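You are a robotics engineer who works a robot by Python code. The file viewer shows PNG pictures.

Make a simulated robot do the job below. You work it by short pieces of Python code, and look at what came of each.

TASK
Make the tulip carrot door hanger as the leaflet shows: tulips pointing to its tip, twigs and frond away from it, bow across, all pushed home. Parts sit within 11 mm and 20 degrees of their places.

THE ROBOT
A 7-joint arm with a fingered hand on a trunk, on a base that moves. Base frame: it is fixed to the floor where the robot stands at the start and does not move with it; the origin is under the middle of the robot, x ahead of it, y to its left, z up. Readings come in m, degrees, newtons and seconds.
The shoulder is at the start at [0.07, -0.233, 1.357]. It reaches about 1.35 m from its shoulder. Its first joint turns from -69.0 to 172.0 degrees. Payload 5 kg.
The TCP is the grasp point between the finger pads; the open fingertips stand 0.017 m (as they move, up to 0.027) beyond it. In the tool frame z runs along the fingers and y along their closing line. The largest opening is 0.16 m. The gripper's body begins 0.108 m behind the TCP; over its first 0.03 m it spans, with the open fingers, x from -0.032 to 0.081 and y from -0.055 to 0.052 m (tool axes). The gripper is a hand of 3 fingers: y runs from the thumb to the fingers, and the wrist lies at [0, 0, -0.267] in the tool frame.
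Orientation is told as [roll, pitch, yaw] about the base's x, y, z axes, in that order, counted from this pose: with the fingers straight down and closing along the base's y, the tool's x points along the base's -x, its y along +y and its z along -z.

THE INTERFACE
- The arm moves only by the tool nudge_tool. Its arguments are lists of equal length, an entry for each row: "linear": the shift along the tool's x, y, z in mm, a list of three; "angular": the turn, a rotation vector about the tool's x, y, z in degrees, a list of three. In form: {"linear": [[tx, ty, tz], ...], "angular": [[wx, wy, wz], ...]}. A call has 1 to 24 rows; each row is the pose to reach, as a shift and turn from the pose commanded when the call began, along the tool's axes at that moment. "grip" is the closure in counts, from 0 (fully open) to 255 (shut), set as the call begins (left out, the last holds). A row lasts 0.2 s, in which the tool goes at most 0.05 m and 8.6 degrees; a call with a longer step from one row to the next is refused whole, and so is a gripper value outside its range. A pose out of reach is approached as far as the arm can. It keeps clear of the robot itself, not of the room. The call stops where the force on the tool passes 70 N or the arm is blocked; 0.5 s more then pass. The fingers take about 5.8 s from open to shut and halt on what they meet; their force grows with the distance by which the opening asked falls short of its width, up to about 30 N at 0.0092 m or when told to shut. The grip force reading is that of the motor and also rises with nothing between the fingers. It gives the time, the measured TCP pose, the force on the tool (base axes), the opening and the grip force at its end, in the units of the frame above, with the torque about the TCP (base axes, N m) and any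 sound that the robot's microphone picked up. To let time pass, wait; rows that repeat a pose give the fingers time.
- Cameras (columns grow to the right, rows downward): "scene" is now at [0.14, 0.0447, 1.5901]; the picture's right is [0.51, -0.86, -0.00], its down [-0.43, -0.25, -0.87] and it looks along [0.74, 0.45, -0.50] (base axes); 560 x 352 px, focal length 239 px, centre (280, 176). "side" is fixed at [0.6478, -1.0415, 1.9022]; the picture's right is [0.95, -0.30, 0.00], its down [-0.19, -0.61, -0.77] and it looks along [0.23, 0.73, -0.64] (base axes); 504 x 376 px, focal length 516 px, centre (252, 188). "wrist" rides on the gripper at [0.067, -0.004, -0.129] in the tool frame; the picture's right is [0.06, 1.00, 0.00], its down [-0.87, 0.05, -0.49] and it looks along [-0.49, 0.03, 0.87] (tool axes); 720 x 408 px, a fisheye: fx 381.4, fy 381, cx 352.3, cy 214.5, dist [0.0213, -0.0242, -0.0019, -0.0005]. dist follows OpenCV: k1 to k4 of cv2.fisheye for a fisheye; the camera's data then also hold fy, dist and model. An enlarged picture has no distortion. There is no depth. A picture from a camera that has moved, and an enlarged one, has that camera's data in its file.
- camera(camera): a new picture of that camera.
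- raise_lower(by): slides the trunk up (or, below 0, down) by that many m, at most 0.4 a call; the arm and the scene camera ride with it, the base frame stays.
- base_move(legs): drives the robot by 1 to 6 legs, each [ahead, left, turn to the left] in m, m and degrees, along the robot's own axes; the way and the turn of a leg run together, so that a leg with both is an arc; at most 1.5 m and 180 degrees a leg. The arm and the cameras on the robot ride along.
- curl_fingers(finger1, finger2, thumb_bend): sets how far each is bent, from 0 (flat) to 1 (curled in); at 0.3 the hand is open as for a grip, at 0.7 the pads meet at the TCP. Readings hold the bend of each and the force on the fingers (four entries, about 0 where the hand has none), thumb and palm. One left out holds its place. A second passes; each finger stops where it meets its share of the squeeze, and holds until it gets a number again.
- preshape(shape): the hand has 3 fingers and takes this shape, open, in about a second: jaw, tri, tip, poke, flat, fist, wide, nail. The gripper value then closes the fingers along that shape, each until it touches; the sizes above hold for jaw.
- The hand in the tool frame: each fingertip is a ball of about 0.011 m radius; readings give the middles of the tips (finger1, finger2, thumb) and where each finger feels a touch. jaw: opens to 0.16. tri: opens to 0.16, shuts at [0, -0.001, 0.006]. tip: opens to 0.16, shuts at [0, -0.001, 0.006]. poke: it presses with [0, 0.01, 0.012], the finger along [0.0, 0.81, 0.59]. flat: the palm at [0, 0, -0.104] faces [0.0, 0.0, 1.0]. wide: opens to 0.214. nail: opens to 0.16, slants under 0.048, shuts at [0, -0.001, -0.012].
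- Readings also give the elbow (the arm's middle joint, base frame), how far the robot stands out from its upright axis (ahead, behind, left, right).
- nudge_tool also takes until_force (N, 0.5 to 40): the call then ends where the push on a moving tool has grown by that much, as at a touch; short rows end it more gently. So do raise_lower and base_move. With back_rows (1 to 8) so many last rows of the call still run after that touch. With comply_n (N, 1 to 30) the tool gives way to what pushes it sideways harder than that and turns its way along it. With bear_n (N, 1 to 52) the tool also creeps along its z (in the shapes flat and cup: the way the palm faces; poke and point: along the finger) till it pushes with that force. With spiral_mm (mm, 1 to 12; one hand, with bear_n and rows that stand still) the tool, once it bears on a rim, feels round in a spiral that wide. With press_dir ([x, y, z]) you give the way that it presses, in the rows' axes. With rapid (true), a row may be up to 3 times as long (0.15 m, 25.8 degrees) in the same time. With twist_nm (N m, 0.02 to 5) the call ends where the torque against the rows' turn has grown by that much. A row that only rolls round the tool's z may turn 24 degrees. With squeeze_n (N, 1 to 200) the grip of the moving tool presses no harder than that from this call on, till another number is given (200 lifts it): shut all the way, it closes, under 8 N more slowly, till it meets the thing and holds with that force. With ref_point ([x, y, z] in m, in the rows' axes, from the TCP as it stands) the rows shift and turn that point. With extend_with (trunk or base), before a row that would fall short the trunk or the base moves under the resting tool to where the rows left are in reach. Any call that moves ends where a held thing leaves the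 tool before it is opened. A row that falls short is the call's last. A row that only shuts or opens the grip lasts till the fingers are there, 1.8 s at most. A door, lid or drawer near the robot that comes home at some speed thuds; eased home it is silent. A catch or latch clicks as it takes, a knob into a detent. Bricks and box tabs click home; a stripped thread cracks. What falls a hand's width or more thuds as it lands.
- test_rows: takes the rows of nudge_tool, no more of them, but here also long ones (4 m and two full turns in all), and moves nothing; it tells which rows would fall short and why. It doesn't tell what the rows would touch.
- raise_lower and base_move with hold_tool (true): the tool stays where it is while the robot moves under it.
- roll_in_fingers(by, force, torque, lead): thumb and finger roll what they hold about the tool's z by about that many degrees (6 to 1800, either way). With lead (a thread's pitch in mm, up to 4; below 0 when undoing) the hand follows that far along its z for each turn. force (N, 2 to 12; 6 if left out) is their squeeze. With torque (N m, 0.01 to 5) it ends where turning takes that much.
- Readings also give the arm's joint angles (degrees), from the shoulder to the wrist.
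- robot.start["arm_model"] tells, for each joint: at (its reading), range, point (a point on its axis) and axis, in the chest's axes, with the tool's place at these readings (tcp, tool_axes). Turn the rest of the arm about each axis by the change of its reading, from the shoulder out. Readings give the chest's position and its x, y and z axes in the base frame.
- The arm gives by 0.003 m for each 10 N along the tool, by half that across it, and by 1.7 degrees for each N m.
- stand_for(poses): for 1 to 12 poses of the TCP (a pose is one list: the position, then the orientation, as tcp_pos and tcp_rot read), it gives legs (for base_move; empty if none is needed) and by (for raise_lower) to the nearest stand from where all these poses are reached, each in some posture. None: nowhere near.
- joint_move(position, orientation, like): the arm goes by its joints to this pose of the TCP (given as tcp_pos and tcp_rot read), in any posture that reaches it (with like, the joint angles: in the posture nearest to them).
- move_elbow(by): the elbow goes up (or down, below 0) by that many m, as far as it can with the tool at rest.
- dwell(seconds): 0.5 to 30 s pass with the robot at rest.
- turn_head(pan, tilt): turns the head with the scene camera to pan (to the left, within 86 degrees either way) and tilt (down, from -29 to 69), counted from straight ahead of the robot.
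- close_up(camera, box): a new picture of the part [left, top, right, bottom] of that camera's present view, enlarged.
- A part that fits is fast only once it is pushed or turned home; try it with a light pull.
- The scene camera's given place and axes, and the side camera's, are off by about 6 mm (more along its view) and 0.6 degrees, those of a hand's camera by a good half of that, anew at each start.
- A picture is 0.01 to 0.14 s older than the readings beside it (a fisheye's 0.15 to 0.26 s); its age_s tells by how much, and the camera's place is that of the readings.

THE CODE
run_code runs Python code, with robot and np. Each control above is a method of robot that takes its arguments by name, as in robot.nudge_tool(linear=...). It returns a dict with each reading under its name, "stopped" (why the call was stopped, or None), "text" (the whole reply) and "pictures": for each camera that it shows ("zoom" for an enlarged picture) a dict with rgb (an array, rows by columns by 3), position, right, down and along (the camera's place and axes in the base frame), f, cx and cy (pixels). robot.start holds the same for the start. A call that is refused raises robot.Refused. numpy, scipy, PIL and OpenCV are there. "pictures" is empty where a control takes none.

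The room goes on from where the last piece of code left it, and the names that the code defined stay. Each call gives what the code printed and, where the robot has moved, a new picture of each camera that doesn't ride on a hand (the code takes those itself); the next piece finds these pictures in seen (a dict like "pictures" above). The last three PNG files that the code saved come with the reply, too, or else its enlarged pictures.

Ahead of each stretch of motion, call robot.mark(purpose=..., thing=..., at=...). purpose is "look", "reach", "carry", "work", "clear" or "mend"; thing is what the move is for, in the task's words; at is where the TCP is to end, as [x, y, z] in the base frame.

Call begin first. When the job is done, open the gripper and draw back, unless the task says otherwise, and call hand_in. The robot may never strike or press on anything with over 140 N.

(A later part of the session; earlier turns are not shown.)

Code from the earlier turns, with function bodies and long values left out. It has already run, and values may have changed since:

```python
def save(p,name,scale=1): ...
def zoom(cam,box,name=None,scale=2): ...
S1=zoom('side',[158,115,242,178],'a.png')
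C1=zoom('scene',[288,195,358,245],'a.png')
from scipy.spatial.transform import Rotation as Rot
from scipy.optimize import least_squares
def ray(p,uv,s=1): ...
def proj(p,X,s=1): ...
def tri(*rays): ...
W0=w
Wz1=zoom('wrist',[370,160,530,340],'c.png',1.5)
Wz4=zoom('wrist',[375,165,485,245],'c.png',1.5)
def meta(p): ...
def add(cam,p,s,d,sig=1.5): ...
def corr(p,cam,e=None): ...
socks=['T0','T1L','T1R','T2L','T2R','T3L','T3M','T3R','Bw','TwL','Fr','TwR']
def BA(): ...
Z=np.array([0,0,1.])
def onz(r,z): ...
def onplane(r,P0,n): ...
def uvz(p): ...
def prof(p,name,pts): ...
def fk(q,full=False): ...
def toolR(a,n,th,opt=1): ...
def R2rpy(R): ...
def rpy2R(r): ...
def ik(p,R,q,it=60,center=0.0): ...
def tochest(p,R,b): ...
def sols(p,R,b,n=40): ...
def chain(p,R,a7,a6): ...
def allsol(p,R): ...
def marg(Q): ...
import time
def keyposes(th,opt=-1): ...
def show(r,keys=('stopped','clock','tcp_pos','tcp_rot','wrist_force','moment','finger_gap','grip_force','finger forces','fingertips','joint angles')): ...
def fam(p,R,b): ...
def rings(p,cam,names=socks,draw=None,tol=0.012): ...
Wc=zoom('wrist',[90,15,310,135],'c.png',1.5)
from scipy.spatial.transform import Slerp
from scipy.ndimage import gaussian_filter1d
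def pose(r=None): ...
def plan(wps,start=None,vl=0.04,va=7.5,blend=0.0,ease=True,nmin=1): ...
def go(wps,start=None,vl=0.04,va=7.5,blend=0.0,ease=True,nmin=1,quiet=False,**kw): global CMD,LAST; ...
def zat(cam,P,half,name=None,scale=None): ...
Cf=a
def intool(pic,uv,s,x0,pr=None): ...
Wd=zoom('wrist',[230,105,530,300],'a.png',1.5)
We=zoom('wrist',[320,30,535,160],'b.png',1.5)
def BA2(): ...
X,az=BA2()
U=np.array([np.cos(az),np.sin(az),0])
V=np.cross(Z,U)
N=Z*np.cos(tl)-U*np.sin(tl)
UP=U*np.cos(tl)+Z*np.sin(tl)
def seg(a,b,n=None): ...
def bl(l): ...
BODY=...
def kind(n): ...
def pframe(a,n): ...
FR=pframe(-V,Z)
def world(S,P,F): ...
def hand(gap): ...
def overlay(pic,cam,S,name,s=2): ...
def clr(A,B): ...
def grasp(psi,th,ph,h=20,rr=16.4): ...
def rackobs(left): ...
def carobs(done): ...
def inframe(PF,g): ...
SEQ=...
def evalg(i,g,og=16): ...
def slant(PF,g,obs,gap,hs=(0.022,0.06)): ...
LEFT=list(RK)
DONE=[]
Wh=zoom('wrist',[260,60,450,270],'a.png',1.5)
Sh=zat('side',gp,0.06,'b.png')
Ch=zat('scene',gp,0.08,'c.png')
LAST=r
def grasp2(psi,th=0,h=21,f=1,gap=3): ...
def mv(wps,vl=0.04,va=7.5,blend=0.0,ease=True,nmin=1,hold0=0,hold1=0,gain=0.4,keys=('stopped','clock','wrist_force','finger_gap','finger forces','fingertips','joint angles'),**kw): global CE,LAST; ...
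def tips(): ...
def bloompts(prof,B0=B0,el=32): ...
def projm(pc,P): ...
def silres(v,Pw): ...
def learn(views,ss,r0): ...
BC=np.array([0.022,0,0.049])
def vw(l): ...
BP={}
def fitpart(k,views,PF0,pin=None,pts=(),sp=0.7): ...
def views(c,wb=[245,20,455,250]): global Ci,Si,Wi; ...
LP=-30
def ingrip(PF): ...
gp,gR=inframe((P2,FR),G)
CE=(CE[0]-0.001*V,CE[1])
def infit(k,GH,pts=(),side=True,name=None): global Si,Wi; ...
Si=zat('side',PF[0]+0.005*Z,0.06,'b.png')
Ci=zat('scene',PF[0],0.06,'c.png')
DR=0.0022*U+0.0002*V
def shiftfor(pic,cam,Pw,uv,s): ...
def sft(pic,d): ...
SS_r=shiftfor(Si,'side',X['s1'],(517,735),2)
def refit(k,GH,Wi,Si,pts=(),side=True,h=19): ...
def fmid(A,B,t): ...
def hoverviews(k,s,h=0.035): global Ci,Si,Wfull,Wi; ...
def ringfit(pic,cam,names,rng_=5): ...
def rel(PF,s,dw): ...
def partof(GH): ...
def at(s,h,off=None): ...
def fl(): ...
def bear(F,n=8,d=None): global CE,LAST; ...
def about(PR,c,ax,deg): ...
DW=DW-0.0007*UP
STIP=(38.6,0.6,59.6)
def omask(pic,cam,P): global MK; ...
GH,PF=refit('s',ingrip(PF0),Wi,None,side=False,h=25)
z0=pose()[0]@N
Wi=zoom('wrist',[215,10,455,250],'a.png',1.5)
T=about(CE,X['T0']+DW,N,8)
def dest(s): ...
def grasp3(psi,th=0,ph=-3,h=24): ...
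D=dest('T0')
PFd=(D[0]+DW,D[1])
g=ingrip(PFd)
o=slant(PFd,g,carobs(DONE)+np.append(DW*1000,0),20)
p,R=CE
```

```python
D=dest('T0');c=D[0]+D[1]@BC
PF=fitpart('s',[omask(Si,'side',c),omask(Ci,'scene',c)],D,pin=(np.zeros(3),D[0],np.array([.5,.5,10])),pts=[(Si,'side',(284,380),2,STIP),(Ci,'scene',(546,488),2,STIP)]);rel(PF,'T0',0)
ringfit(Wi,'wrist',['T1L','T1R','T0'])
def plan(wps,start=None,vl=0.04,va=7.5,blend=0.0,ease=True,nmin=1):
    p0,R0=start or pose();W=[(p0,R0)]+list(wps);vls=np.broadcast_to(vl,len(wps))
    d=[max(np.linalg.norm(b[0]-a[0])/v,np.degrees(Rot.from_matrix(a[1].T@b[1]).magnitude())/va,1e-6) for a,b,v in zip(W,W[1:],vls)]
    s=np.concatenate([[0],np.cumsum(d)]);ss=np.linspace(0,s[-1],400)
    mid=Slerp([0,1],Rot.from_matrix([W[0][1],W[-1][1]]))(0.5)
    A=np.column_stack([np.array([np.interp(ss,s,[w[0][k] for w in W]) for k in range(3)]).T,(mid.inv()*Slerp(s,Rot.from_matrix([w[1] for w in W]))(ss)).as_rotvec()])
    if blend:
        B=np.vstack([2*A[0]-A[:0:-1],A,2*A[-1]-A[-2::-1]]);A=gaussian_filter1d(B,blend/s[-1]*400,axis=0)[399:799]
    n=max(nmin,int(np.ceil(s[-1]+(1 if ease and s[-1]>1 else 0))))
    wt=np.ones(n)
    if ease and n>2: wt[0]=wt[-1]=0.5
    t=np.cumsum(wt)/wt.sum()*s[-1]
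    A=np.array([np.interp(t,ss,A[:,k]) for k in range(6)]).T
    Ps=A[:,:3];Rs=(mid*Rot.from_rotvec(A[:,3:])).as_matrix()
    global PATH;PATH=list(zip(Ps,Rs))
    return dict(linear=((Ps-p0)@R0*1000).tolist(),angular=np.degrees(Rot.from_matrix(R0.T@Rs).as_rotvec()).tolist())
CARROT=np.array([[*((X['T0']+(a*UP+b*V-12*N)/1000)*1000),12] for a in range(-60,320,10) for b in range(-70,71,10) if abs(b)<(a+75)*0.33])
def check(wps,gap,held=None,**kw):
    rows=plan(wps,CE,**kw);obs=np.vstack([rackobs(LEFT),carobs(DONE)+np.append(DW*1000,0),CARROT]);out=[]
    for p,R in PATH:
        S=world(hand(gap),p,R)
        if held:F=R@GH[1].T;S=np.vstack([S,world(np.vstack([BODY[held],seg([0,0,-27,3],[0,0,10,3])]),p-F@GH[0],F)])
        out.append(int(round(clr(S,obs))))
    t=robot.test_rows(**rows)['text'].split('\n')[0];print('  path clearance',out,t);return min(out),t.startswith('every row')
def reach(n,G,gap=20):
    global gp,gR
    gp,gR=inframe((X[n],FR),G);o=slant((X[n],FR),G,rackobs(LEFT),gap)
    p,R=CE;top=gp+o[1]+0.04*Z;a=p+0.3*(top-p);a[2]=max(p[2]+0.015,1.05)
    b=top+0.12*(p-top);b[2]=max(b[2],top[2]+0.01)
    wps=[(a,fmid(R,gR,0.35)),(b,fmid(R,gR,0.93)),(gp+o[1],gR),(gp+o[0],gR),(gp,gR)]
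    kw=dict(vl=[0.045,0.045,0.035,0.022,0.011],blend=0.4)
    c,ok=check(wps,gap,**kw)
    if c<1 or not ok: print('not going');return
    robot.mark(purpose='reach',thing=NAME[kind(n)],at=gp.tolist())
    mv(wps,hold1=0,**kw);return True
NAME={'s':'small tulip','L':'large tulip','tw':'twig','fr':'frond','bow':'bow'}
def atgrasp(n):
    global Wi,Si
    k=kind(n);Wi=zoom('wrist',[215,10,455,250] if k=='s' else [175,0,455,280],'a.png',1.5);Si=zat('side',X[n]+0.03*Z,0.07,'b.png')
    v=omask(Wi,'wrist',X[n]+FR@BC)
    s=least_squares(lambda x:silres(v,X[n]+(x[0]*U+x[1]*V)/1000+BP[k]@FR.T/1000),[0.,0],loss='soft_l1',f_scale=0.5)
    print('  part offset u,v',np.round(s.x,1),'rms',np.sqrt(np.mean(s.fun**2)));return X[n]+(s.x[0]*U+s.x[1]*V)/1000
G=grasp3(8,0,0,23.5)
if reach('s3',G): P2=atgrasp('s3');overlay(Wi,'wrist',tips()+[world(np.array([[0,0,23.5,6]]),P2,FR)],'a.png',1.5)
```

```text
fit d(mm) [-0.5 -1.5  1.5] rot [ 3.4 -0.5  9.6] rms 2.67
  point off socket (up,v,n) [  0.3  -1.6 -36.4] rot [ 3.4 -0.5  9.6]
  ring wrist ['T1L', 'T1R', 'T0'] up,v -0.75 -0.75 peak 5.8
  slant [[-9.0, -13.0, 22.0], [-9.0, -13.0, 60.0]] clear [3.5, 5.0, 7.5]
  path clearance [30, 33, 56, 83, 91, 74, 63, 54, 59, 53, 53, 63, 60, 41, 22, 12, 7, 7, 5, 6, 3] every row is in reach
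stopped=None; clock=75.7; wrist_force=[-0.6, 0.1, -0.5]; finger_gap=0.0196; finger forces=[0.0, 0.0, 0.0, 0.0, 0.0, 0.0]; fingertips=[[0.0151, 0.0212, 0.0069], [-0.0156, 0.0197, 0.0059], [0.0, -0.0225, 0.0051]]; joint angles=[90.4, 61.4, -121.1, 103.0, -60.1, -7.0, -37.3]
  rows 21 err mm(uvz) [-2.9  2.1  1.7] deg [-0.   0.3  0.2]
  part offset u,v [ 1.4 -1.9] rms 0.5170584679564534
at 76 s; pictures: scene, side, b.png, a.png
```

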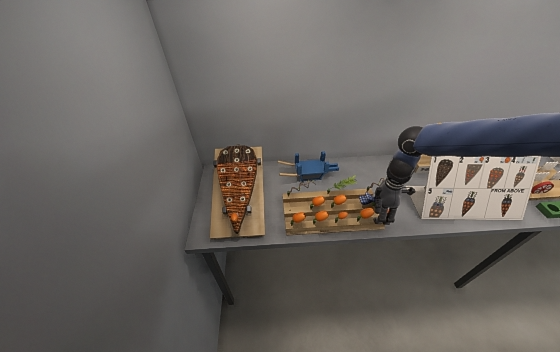

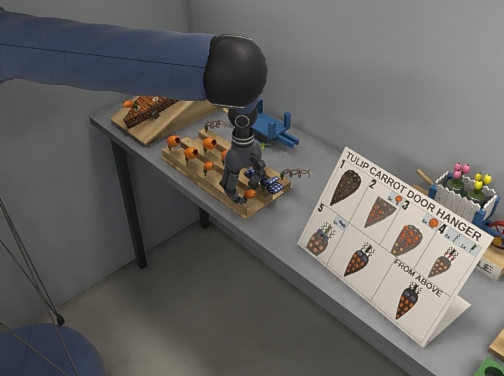

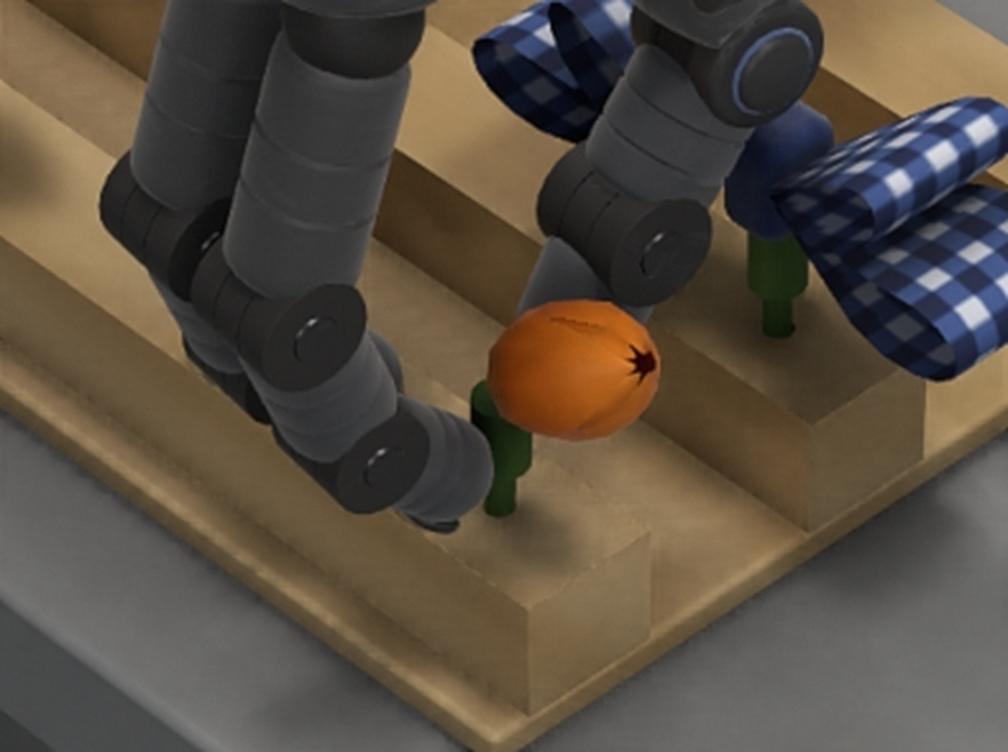

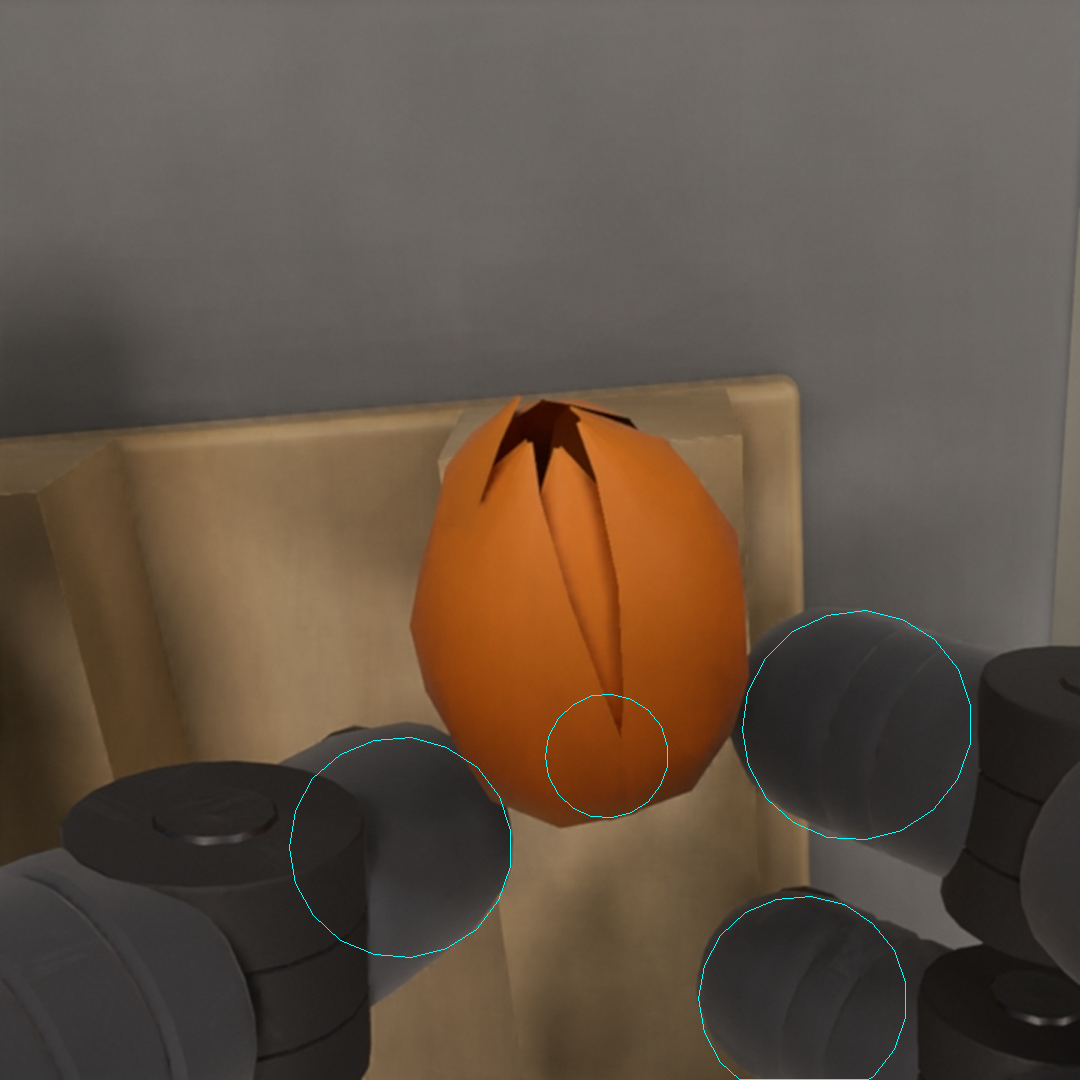

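```python
print(Wi['position'],Wi['age_s'])
time.sleep(0.6)
P2=atgrasp('s3');print(Wi['position'],Wi['age_s'])
# camera-in-tool, so any wrist picture gives the present tool pose
p,R=pose();
def camtool(pic,pr):
    Rc=np.array([pic['right'],pic['down'],pic['along']]).T;return pr[1].T@(pic['position']-pr[0]),pr[1].T@Rc
CT=camtool(W0,pose(robot.start));print(CT[0],camtool(Wi,pose())[0])
```

```text
[ 0.9907 -0.016   1.0559] 0.218
  part offset u,v [ 1.4 -1.9] rms 0.5261793170857697
[ 0.9907 -0.016   1.0559] 0.218
[ 0.0662 -0.0043 -0.1291] [ 0.0675 -0.005  -0.1288]
at 76 s; pictures: a.png, b.png
```

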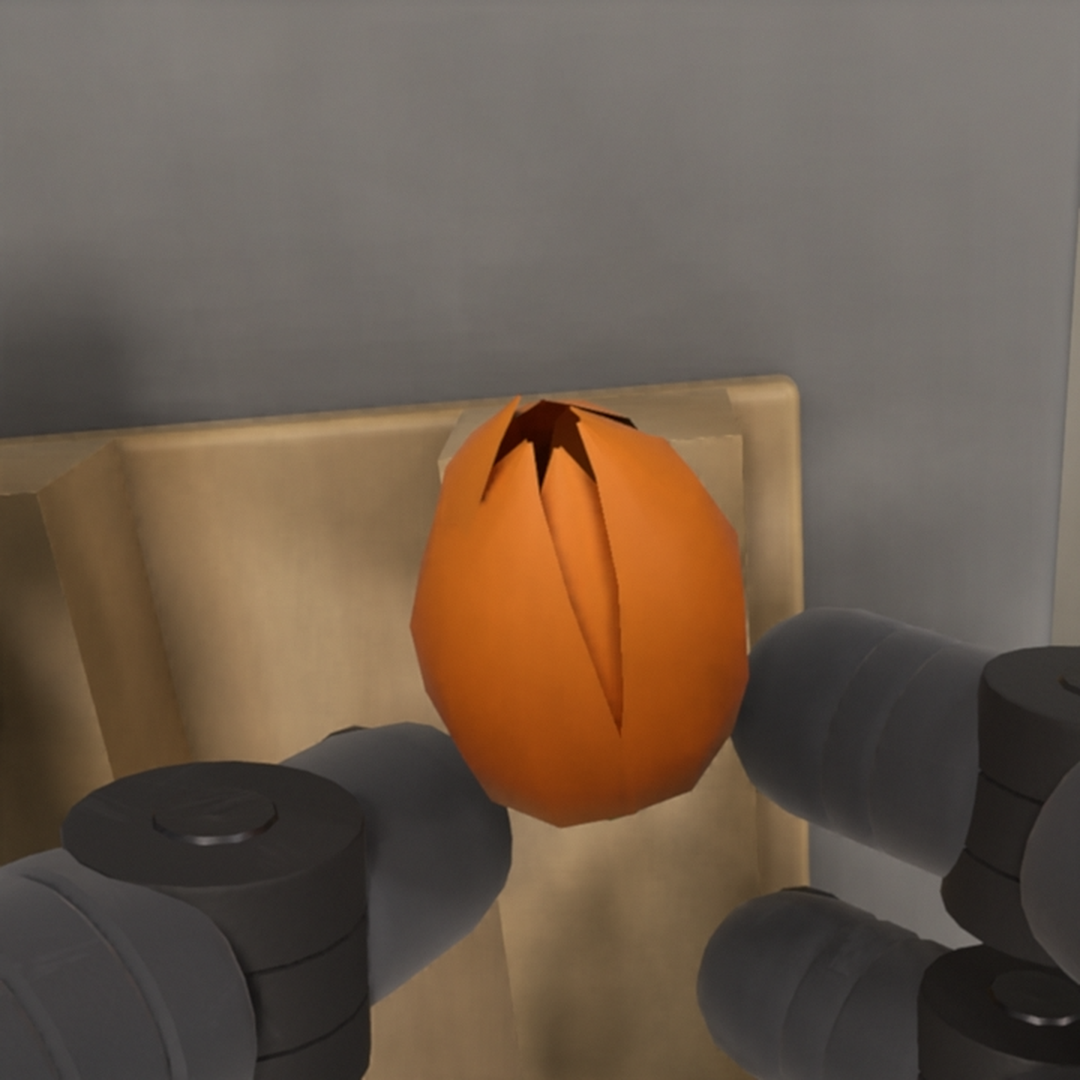

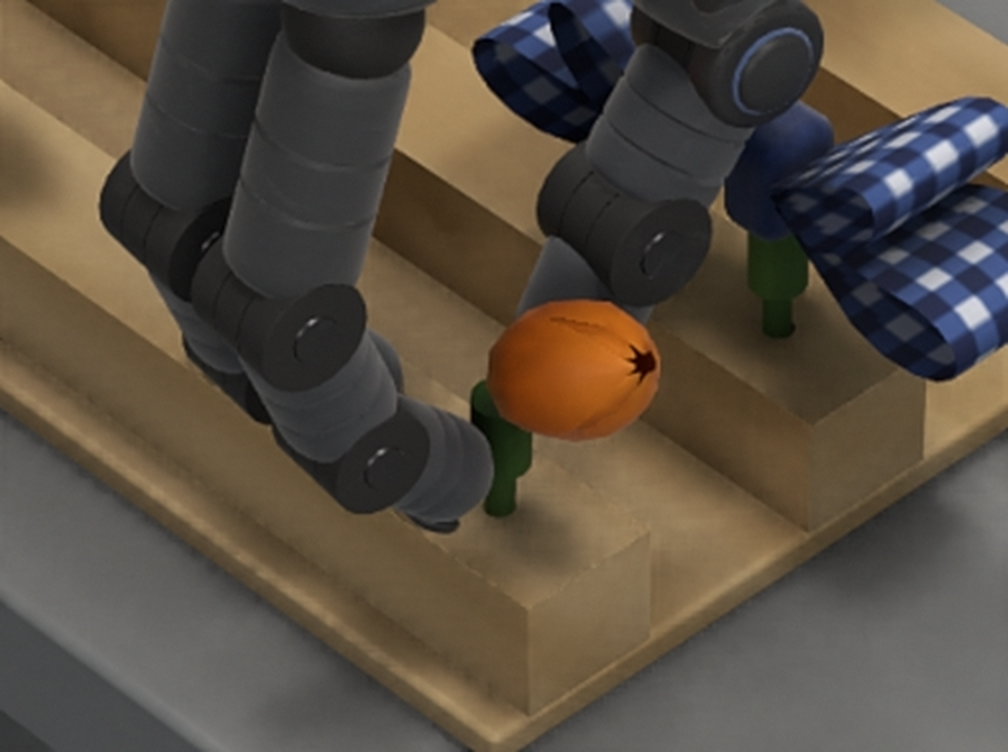

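```python
CT=camtool(Wd,(np.array([0.8629,0.4223,1.0124]),rpy2R([-0.1,19.8,116.3])));print(CT[0])
_zoom=zoom
def zoom(cam,box,name=None,scale=2):
    z=_zoom(cam,box,name,scale)
    if cam=='wrist':
        z=dict(z);p,R=pose();z['raw']=z['position'];z['position']=p+R@CT[0];z['right'],z['down'],z['along']=(R@CT[1]).T
    return z
CE=(gp+0.2*(pose()[0]-gp),CE[1])
P2=X['s3']+0.0007*U-0.001*V
r=mv([inframe((P2,FR),G)],hold1=1,grip=233,gain=0.8)
P2=atgrasp('s3');overlay(Wi,'wrist',tips()+[world(np.array([[0,0,23.5,6]]),P2,FR)],'a.png',1.5)
print('to go',uvz(inframe((P2,FR),G)[0]-pose()[0])*1000)
```

```text
[ 0.0653 -0.0037 -0.1283]
stopped=None; clock=76.6; wrist_force=[-0.3, -0.7, 0.4]; finger_gap=0.0138; finger forces=[0.6, 0.0, 0.0, 0.1, 0.3, 0.0]; fingertips=[[0.0147, 0.0161, 0.0051], [-0.016, 0.0138, 0.0049], [0.0002, -0.0142, 0.0033]]; joint angles=[90.3, 61.3, -121.0, 102.8, -60.0, -7.0, -37.5]
  rows 2 err mm(uvz) [-2.1  2.   2.2] deg [0.1 0.3 0.2]
  > touch: [[0.0113, 0.0068, 0.0066], -, -]
  part offset u,v [1.9 2.3] rms 0.5438326480339932
to go [ 3.2859  1.2615 -2.1504]
at 77 s; pictures: scene, side, b.png, a.png
```

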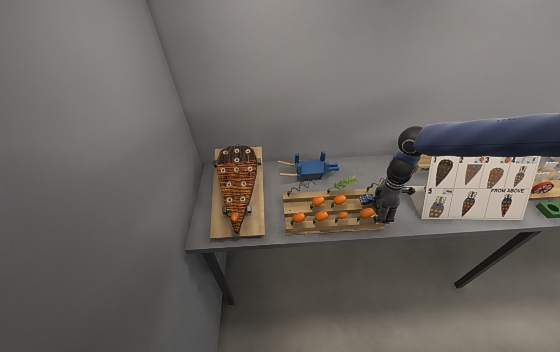

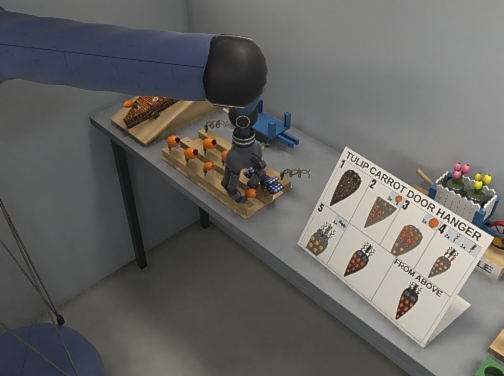

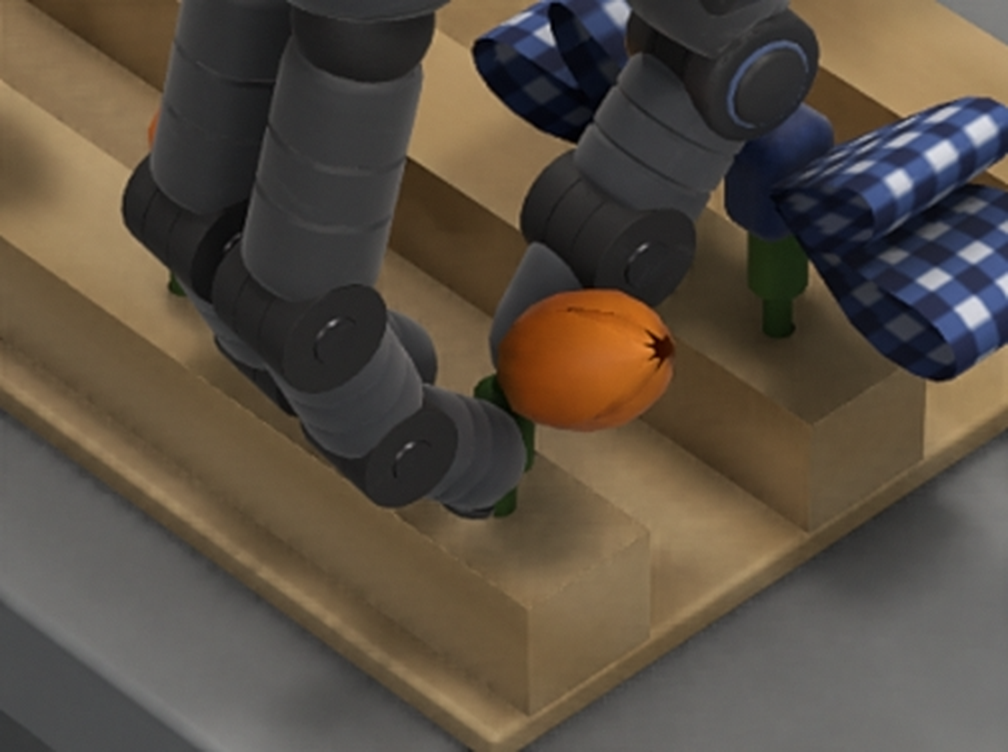

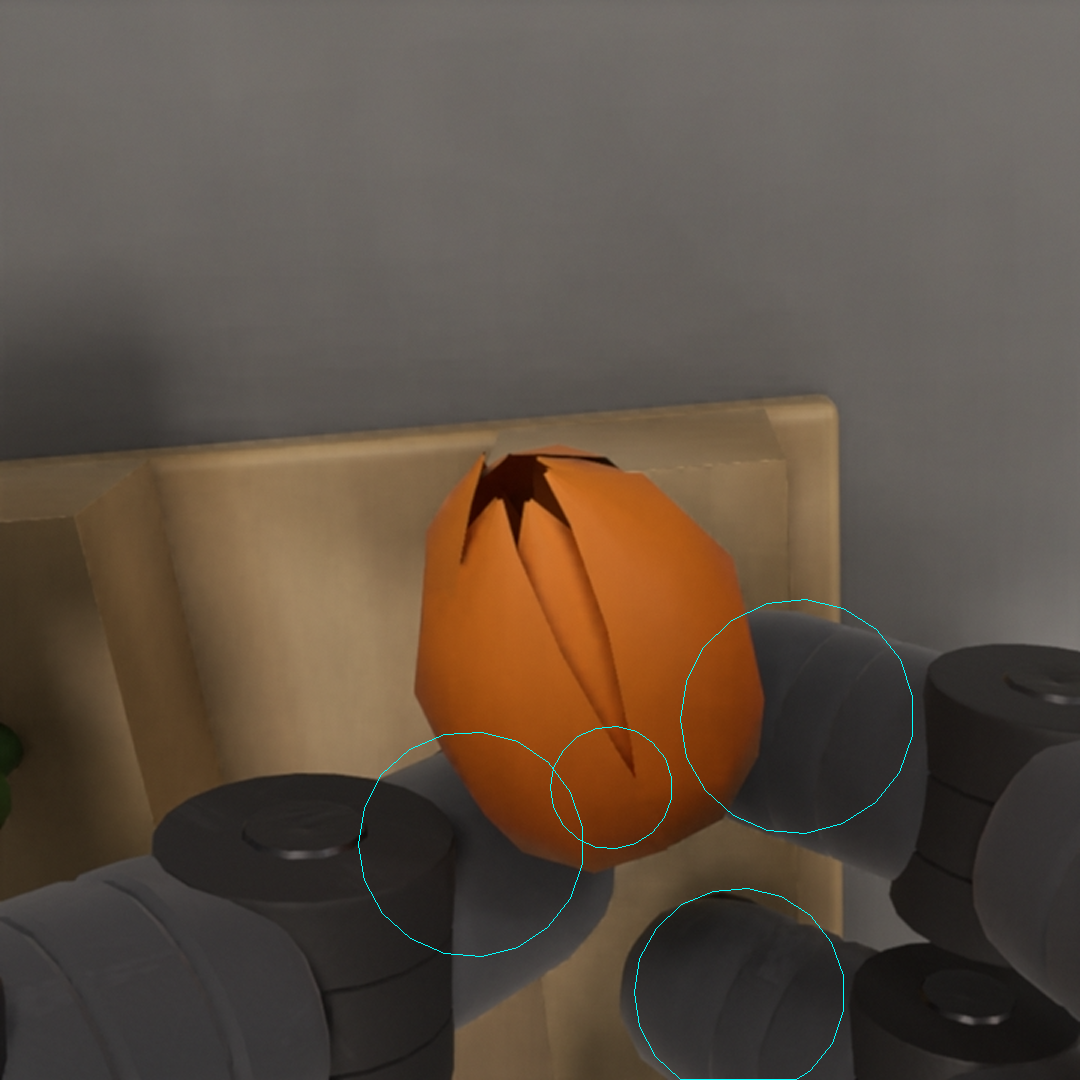

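```python
P2=X['s3']+0.0005*U+0.0007*V
r=mv([inframe((P2,FR),G)],gain=0.3)
def closelift(n,s,h=0.036,T=None):
    global GH
    r=mv([T or CE],hold1=4 if T else 3,grip=254,gain=0.0)
    f=np.array(r['wrist_force']);f[2]=0;ff=r['finger forces']
    if min(ff[0],ff[4])<8: print('weak grip');return
    sh=f*0.0005 if np.linalg.norm(f)>1.3 else 0*f
    print('  give way',np.round(uvz(sh)*1000,1))
    robot.mark(purpose='carry',thing=NAME[kind(n)],at=(X[s]+0.021*N).tolist())
    p,R=CE
    r=mv([(p+sh+0.0005*Z,R),(p+sh+h*Z,R)],vl=0.005,until_force=7,gain=0.3)
    return not r['stopped']
ok=closelift('s3','T1L')
Wi=zoom('wrist',[215,10,455,250],'a.png',1.5);Si=zat('side',X['s3']+0.045*Z,0.06,'b.png')
GH,PF=refit('s',grasp3(25,0,0,23.5),Wi,sft(Si,SS_r),h=23.5)
```

```text
stopped=None; clock=77.4; wrist_force=[-0.3, -0.1, 0.1]; finger_gap=0.014; finger forces=[0.0, 0.0, 0.1, 0.0, 0.1, 0.0]; fingertips=[[0.0154, 0.0177, 0.0064], [-0.0154, 0.0167, 0.0059], [0.0008, -0.0188, 0.0048]]; joint angles=[90.1, 61.5, -120.9, 102.4, -59.6, -6.5, -38.0]
  rows 1 err mm(uvz) [-0.1 -1.3  0.4] deg [ 0.  -0.2  0.1]
stopped=None; clock=79.1; wrist_force=[-0.5, -1.7, 0.0]; finger_gap=0.0025; finger forces=[17.4, 0.0, 0.0, 0.1, 21.2, 0.1]; fingertips=[[0.0153, 0.015, 0.0057], [-0.0148, 0.0009, 0.0019], [-0.0004, -0.0078, 0.0026]]; joint angles=[90.1, 61.4, -120.9, 102.4, -59.6, -6.4, -38.0]
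  rows 4 err mm(uvz) [-0.3 -1.2  0. ] deg [-0.2 -0.3  0.2]
  > mean force: [-0.73, -0.67, 0.04]
  > touch: [[0.0099, 0.0089, 0.006], -, [0.0022, -0.0008, 0.0032]]
  give way [-0.6 -0.7  0. ]
stopped=None; clock=81.3; wrist_force=[-0.4, 0.3, 0.0]; finger_gap=0.0017; finger forces=[18.1, 0.0, 0.1, 0.1, 24.3, 0.0]; fingertips=[[0.0153, 0.015, 0.0057], [-0.015, 0.0009, 0.0025], [-0.0004, -0.0078, 0.0026]]; joint angles=[92.6, 63.0, -119.6, 104.5, -63.0, -5.7, -37.2]
  rows 9 err mm(uvz) [-1.3  1.  -1. ] deg [-0.1 -0.3  0.2]
  > touch: [[0.0102, 0.0091, 0.0052], -, [0.0007, 0.0, 0.0042]]
  fit d(mm) [-0.5 -1.2  0.7] rot [-0.4 -1.6 -6.1] rms 0.77
  tips in part [[3.8, -13.4, 21.6], [-3.6, 13.2, 25.1]]
  hand in part (psi,th,ph) [18.9 -1.6 -0.2]
at 81 s; pictures: scene, side, a.png, b.png
```

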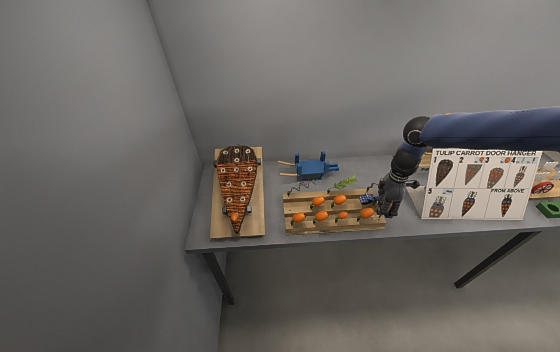

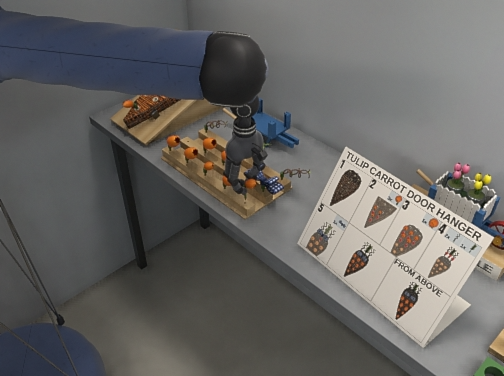

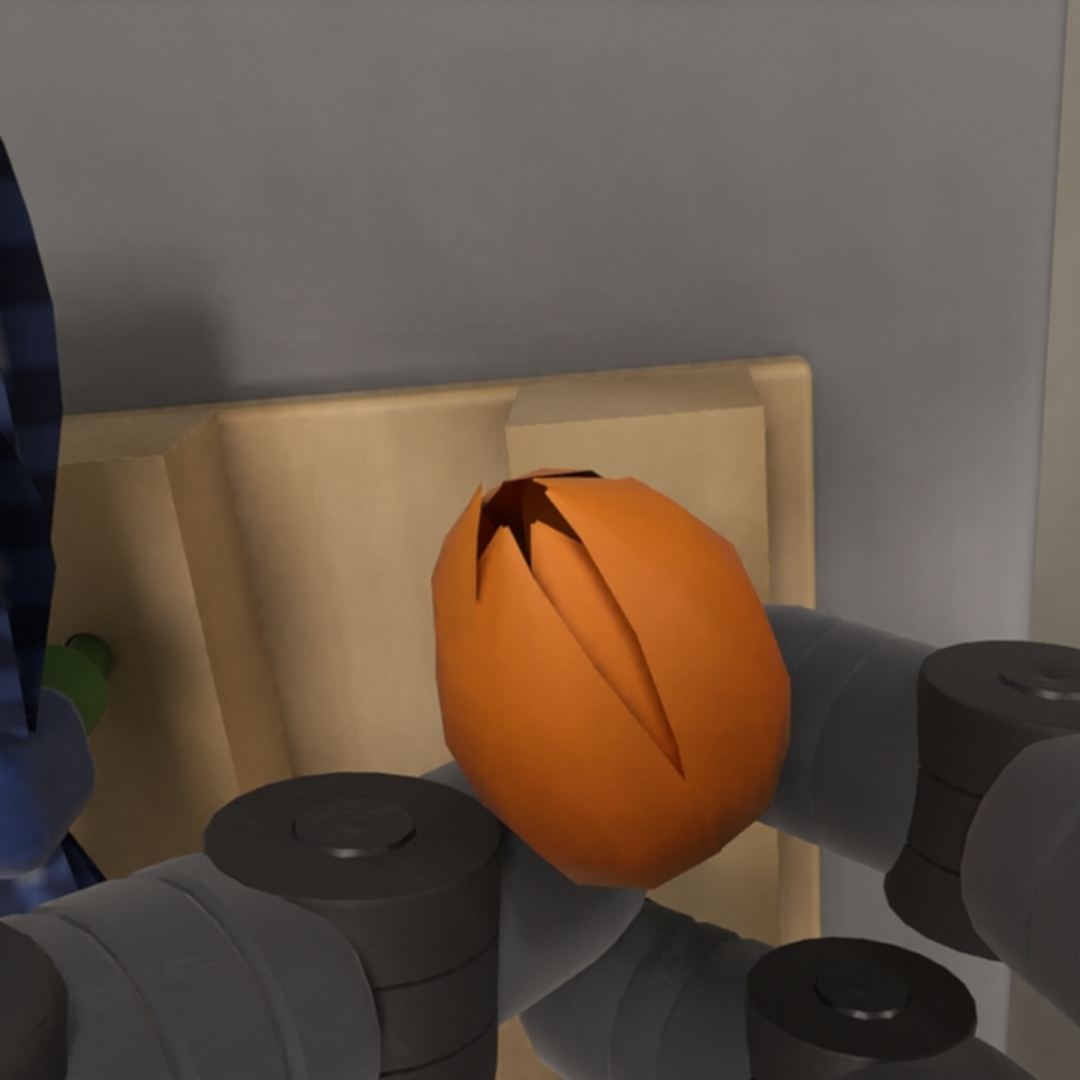

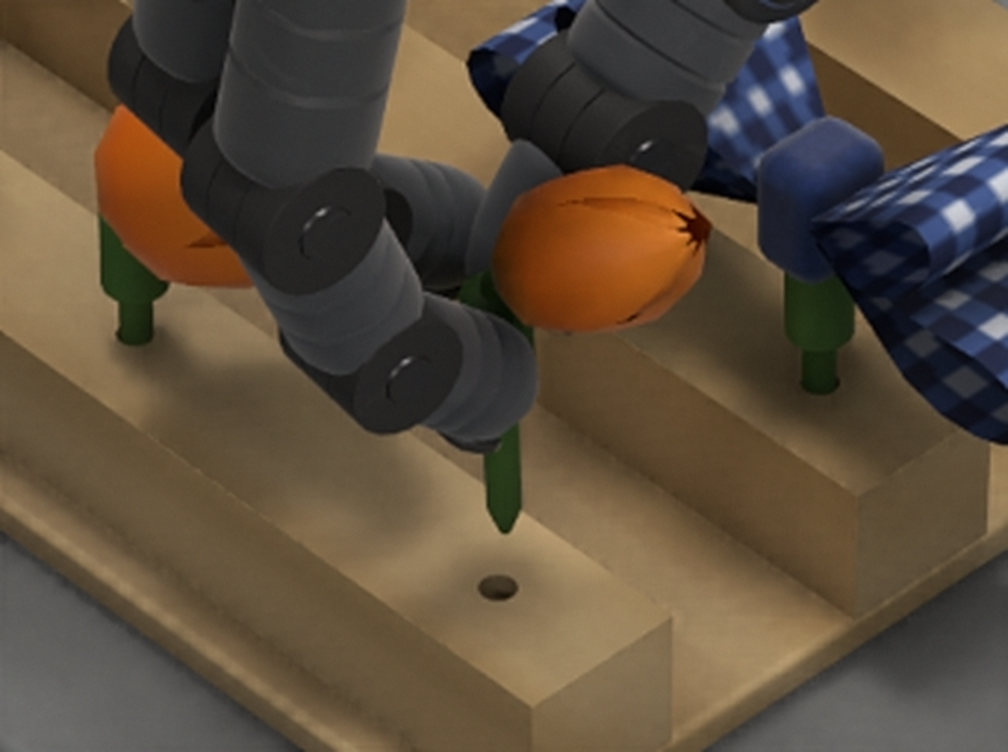

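```python
def carry(n,s,zc=1.04):
    PF=partof(GH);D=dest(s);D=(D[0]+DW,D[1]);hv=D[0]+0.053*N
    a=PF[0]+0.08*(hv-PF[0]);a[2]=min(zc-0.02,PF[0][2]+0.08)
    b=PF[0]+0.3*(hv-PF[0]);b[2]=zc
    c=hv+0.03*N+0.13*(PF[0]-hv)*[1,1,0];c[2]=max(c[2],zc)+CARRYUP
    wps=[inframe((q,fmid(PF[1],D[1],t)),GH) for q,t in ((a,0.06),(b,0.3),(c,0.9),(hv+0.018*N,1),(hv,1))]
    kw=dict(vl=[0.035,0.045,0.045,0.03,0.018],blend=0.5)
    cl,ok=check(wps,1,kind(n),**kw)
    if cl<3 or not ok or len(PATH)>23: print('not going',len(PATH));return
    mv(wps,hold1=1,gain=0.7,**kw);hoverviews(kind(n),s);return True
CARRYUP=0
S_=sft(Si,shiftfor(Si,'side',P2,(497,587),2))
GH,PF=refit('s',GH,Wi,S_,[(S_,'side',(505,533),2,(0,0,LP)),(S_,'side',(697,229),2,STIP)],h=23.5)
LEFT.remove('s3');DW=0.001*UP-0.0005*V
if carry('s3','T1L'):
    dw=ringfit(Wi,'wrist',['T1L']);ringfit(Wfull,'wrist',socks);ds=ringfit(Si,'side',socks)
```

```text
fit d(mm) [-0.5  1.7 -0. ] rot [8.6 1.8 8.8] rms 0.76
  tips in part [[1.8, -15.4, 24.1], [-1.4, 12.3, 23.3]]
  hand in part (psi,th,ph) [27.6  3.4 -7.4]
  path clearance [-3, 5, 5, 26, 49, 49, 55, 48, 56, 53, 57, 74, 100, 83, 60, 47, 41, 35, 24, 15] every row is in reach
not going 20
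at 81 s; pictures: scene, side
```

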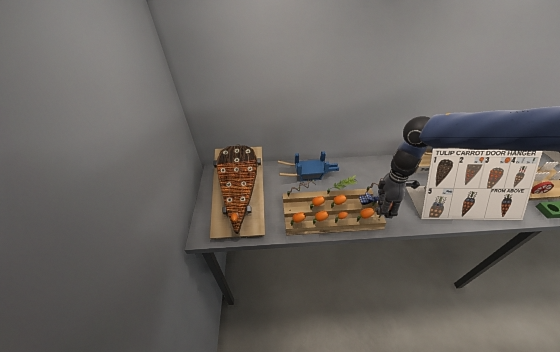

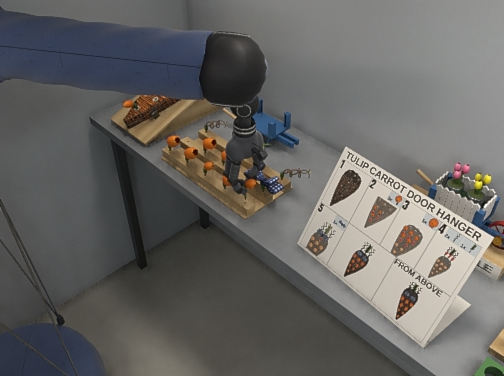

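```python
BP['s']=learn(vw([(We,'wrist','s1'),(Wh,'wrist','s1'),(Wc,'wrist','s1'),(Wc,'wrist','s2'),(Wz4,'wrist','s3'),(Wz1,'wrist','s2'),(sft(Sh,DR),'side','s1'),(sft(S1,DR),'side','s2'),(sft(Ch,DR),'scene','s1'),(sft(C1,DR),'scene','s2')]),np.array([0,3,10,18,26,33,39.]),np.array([3,9,13,13.7,12,8,2.]))
BP['L']=learn(vw([(We,'wrist','L1'),(Wc,'wrist','L1'),(Wc,'wrist','L4'),(Wz4,'wrist','L5'),(sft(Cf,DR),'scene','L3'),(sft(Cf,DR),'scene','L2'),(sft(C1,DR),'scene','L2'),(sft(Sh,DR),'side','L1')]),np.array([0,4,13,23,33,43,52.]),np.array([4,14,19,20,19,16,11.]))
def refit2(k,GH,Wi,feats=(),h=23.5,srot=4):
    """feats: (pic,cam,uv,scale,part point mm or ('peg',z guess)); each fixed picture may shift as a whole"""
    p,R=pose();PF0=partof(GH);t=np.array(LAST['fingertips']);m=p+R@(0.5*(t[0]+t[2])/2+0.5*np.array([.0074,.0028,.0045]))
    v=omask(Wi,'wrist',PF0[0]+PF0[1]@BC) if k in BP else None
    ids=sorted({f[1] for f in feats if f[1]!='wrist'})
    def up(x):
        F=PF0[1]@Rot.from_rotvec(np.radians(x[3:6])).as_matrix();c=np.array([0,0,h/1000])
        return PF0[0]+PF0[1]@(c+x[:3]/1000)-F@c,F
    def f(x):
        P,F=up(x);r=[x[6:]/1.8,x[3:6]/[srot,srot,20],((P+F@[0,0,h/1000]-m)@F*1000)/[.7,.7,1.5]]
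        if v: r.append(silres(v,P+BP[k]@F.T/1000)/1.6)
        for pic,cam,uv,s,q in feats:
            o,d=ray(corr(pic,cam),uv,s)
            if cam!='wrist': j=6+3*ids.index(cam);o=o+x[j:j+3]/1000
            if q=='peg': nn=np.cross(F[:,2],d);r.append([(P-o)@nn/np.linalg.norm(nn)*1000/0.3])
            else: r.append(np.cross(P+F@np.array(q)/1000-o,d)*1000/(0.35 if q[0]==0 else 0.8))
        return np.concatenate(r)
    s=least_squares(f,np.zeros(6+3*len(ids)),loss='soft_l1');PF=up(s.x);g=ingrip(PF)
    print('  fit',np.round(s.x,1),'rms',round(float(np.sqrt(np.mean(s.fun**2))),2),'tips',np.round([(p+R@q-PF[0])@PF[1]*1000 for q in t[[0,2]]],1).tolist(),'psi,th,ph',np.round(Rot.from_matrix(g[1]@np.diag([1,-1,-1])).as_euler('ZYX',degrees=True)*[-1,-1,1],1))
    return g,PF
S_=sft(Si,0.5*SS_r)
GH,PF=refit2('s',grasp3(20,0,0,23.5),Wi,[(S_,'side',(505,533),2,(0,0,LP)),(S_,'side',(502,455),2,'peg'),(S_,'side',(697,229),2,STIP)])
def carry(n,s,zc=1.04):
    PF=partof(GH);D=dest(s);D=(D[0]+DW,D[1]);hv=D[0]+0.053*N
    a=PF[0].copy();a[2]=min(zc-0.03,PF[0][2]+0.07)
    b=PF[0]+0.25*(hv-PF[0]);b[2]=zc
    c=hv+0.03*N+0.13*(PF[0]-hv)*[1,1,0];c[2]=max(c[2],zc)+CARRYUP
    wps=[inframe((q,fmid(PF[1],D[1],t)),GH) for q,t in ((a,0.0),(b,0.27),(c,0.9),(hv+0.018*N,1),(hv,1))]
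    kw=dict(vl=[0.035,0.045,0.045,0.03,0.018],blend=0.5)
    cl,ok=check(wps,1,kind(n),**kw)
    if cl<MINC or not ok or len(PATH)>23: print('not going',len(PATH));return
    mv(wps,hold1=1,gain=0.7,**kw);hoverviews(kind(n),s);return True
MINC=1
if carry('s3','T1L'):
    dw=ringfit(Wi,'wrist',['T1L']);ringfit(Wfull,'wrist',socks);ds=ringfit(Si,'side',socks)
```

```text
[ 6.3 35.9 37.3  1.   6.1 10.3 12.8 13.4 12.1  8.9  3.   1.2 -0.1  0.3  0.5 -1.4 -3.4 -2.4 -4.2  0.7 -2.6  1.1 -2.3  0.4  0.1  0.9 -0.7  0.  -0.5  0.6  0. ] 0.48767365409356034
[ 6.1 37.5 34.4  1.   6.8 13.8 18.3 19.2 18.3 16.2 11.4  1.1  0.2 -0.9 -3.7 -1.6 -3.4  0.7 -3.  -0.8  0.1 -0.9 -0.1 -0.1  0.8  0.3  0.4] 0.8023566487637052
  fit [-2.1 -1.   1.1  4.8  1.   1.9 -3.3  0.2 -0.3] rms 0.56 tips [[4.8, -14.0, 22.7], [-1.3, 13.2, 23.4]] psi,th,ph [21.8  2.6 -4.1]
  path clearance [6, 27, 17, 16, 40, 49, 57, 46, 51, 53, 54, 70, 98, 84, 59, 46, 41, 35, 24, 15] every row is in reach
stopped=None; clock=86.4; wrist_force=[-0.8, -0.3, 1.1]; finger_gap=0.0004; finger forces=[19.5, 0.0, 0.0, 0.1, 26.0, 0.1]; fingertips=[[0.0152, 0.0141, 0.0071], [-0.015, 0.0009, 0.0025], [-0.0004, -0.0088, 0.0034]]; joint angles=[89.5, 13.1, -106.8, 100.1, -68.6, -22.7, 111.0]
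  rows 21 err mm(uvz) [-2.1 -0.6 -0.7] deg [-0.   0.1 -0.1]
  > touch: [[0.01, 0.0088, 0.006], -, [0.0011, -0.0025, 0.0037]]
  ring wrist ['T1L'] up,v -3.75 5.0 peak 8.6
  ring wrist ['T0', 'T1L', 'T1R', 'T2L', 'T2R', 'T3L', 'T3M', 'T3R', 'Bw', 'TwL', 'Fr', 'TwR'] up,v -0.5 -0.75 peak 4.8
  ring side ['T0', 'T1L', 'T1R', 'T2L', 'T2R', 'T3L', 'T3M', 'T3R', 'Bw', 'TwL', 'Fr', 'TwR'] up,v 0.0 0.5 peak 4.7
at 86 s; pictures: scene, side, a.png, b.png, c.png
```

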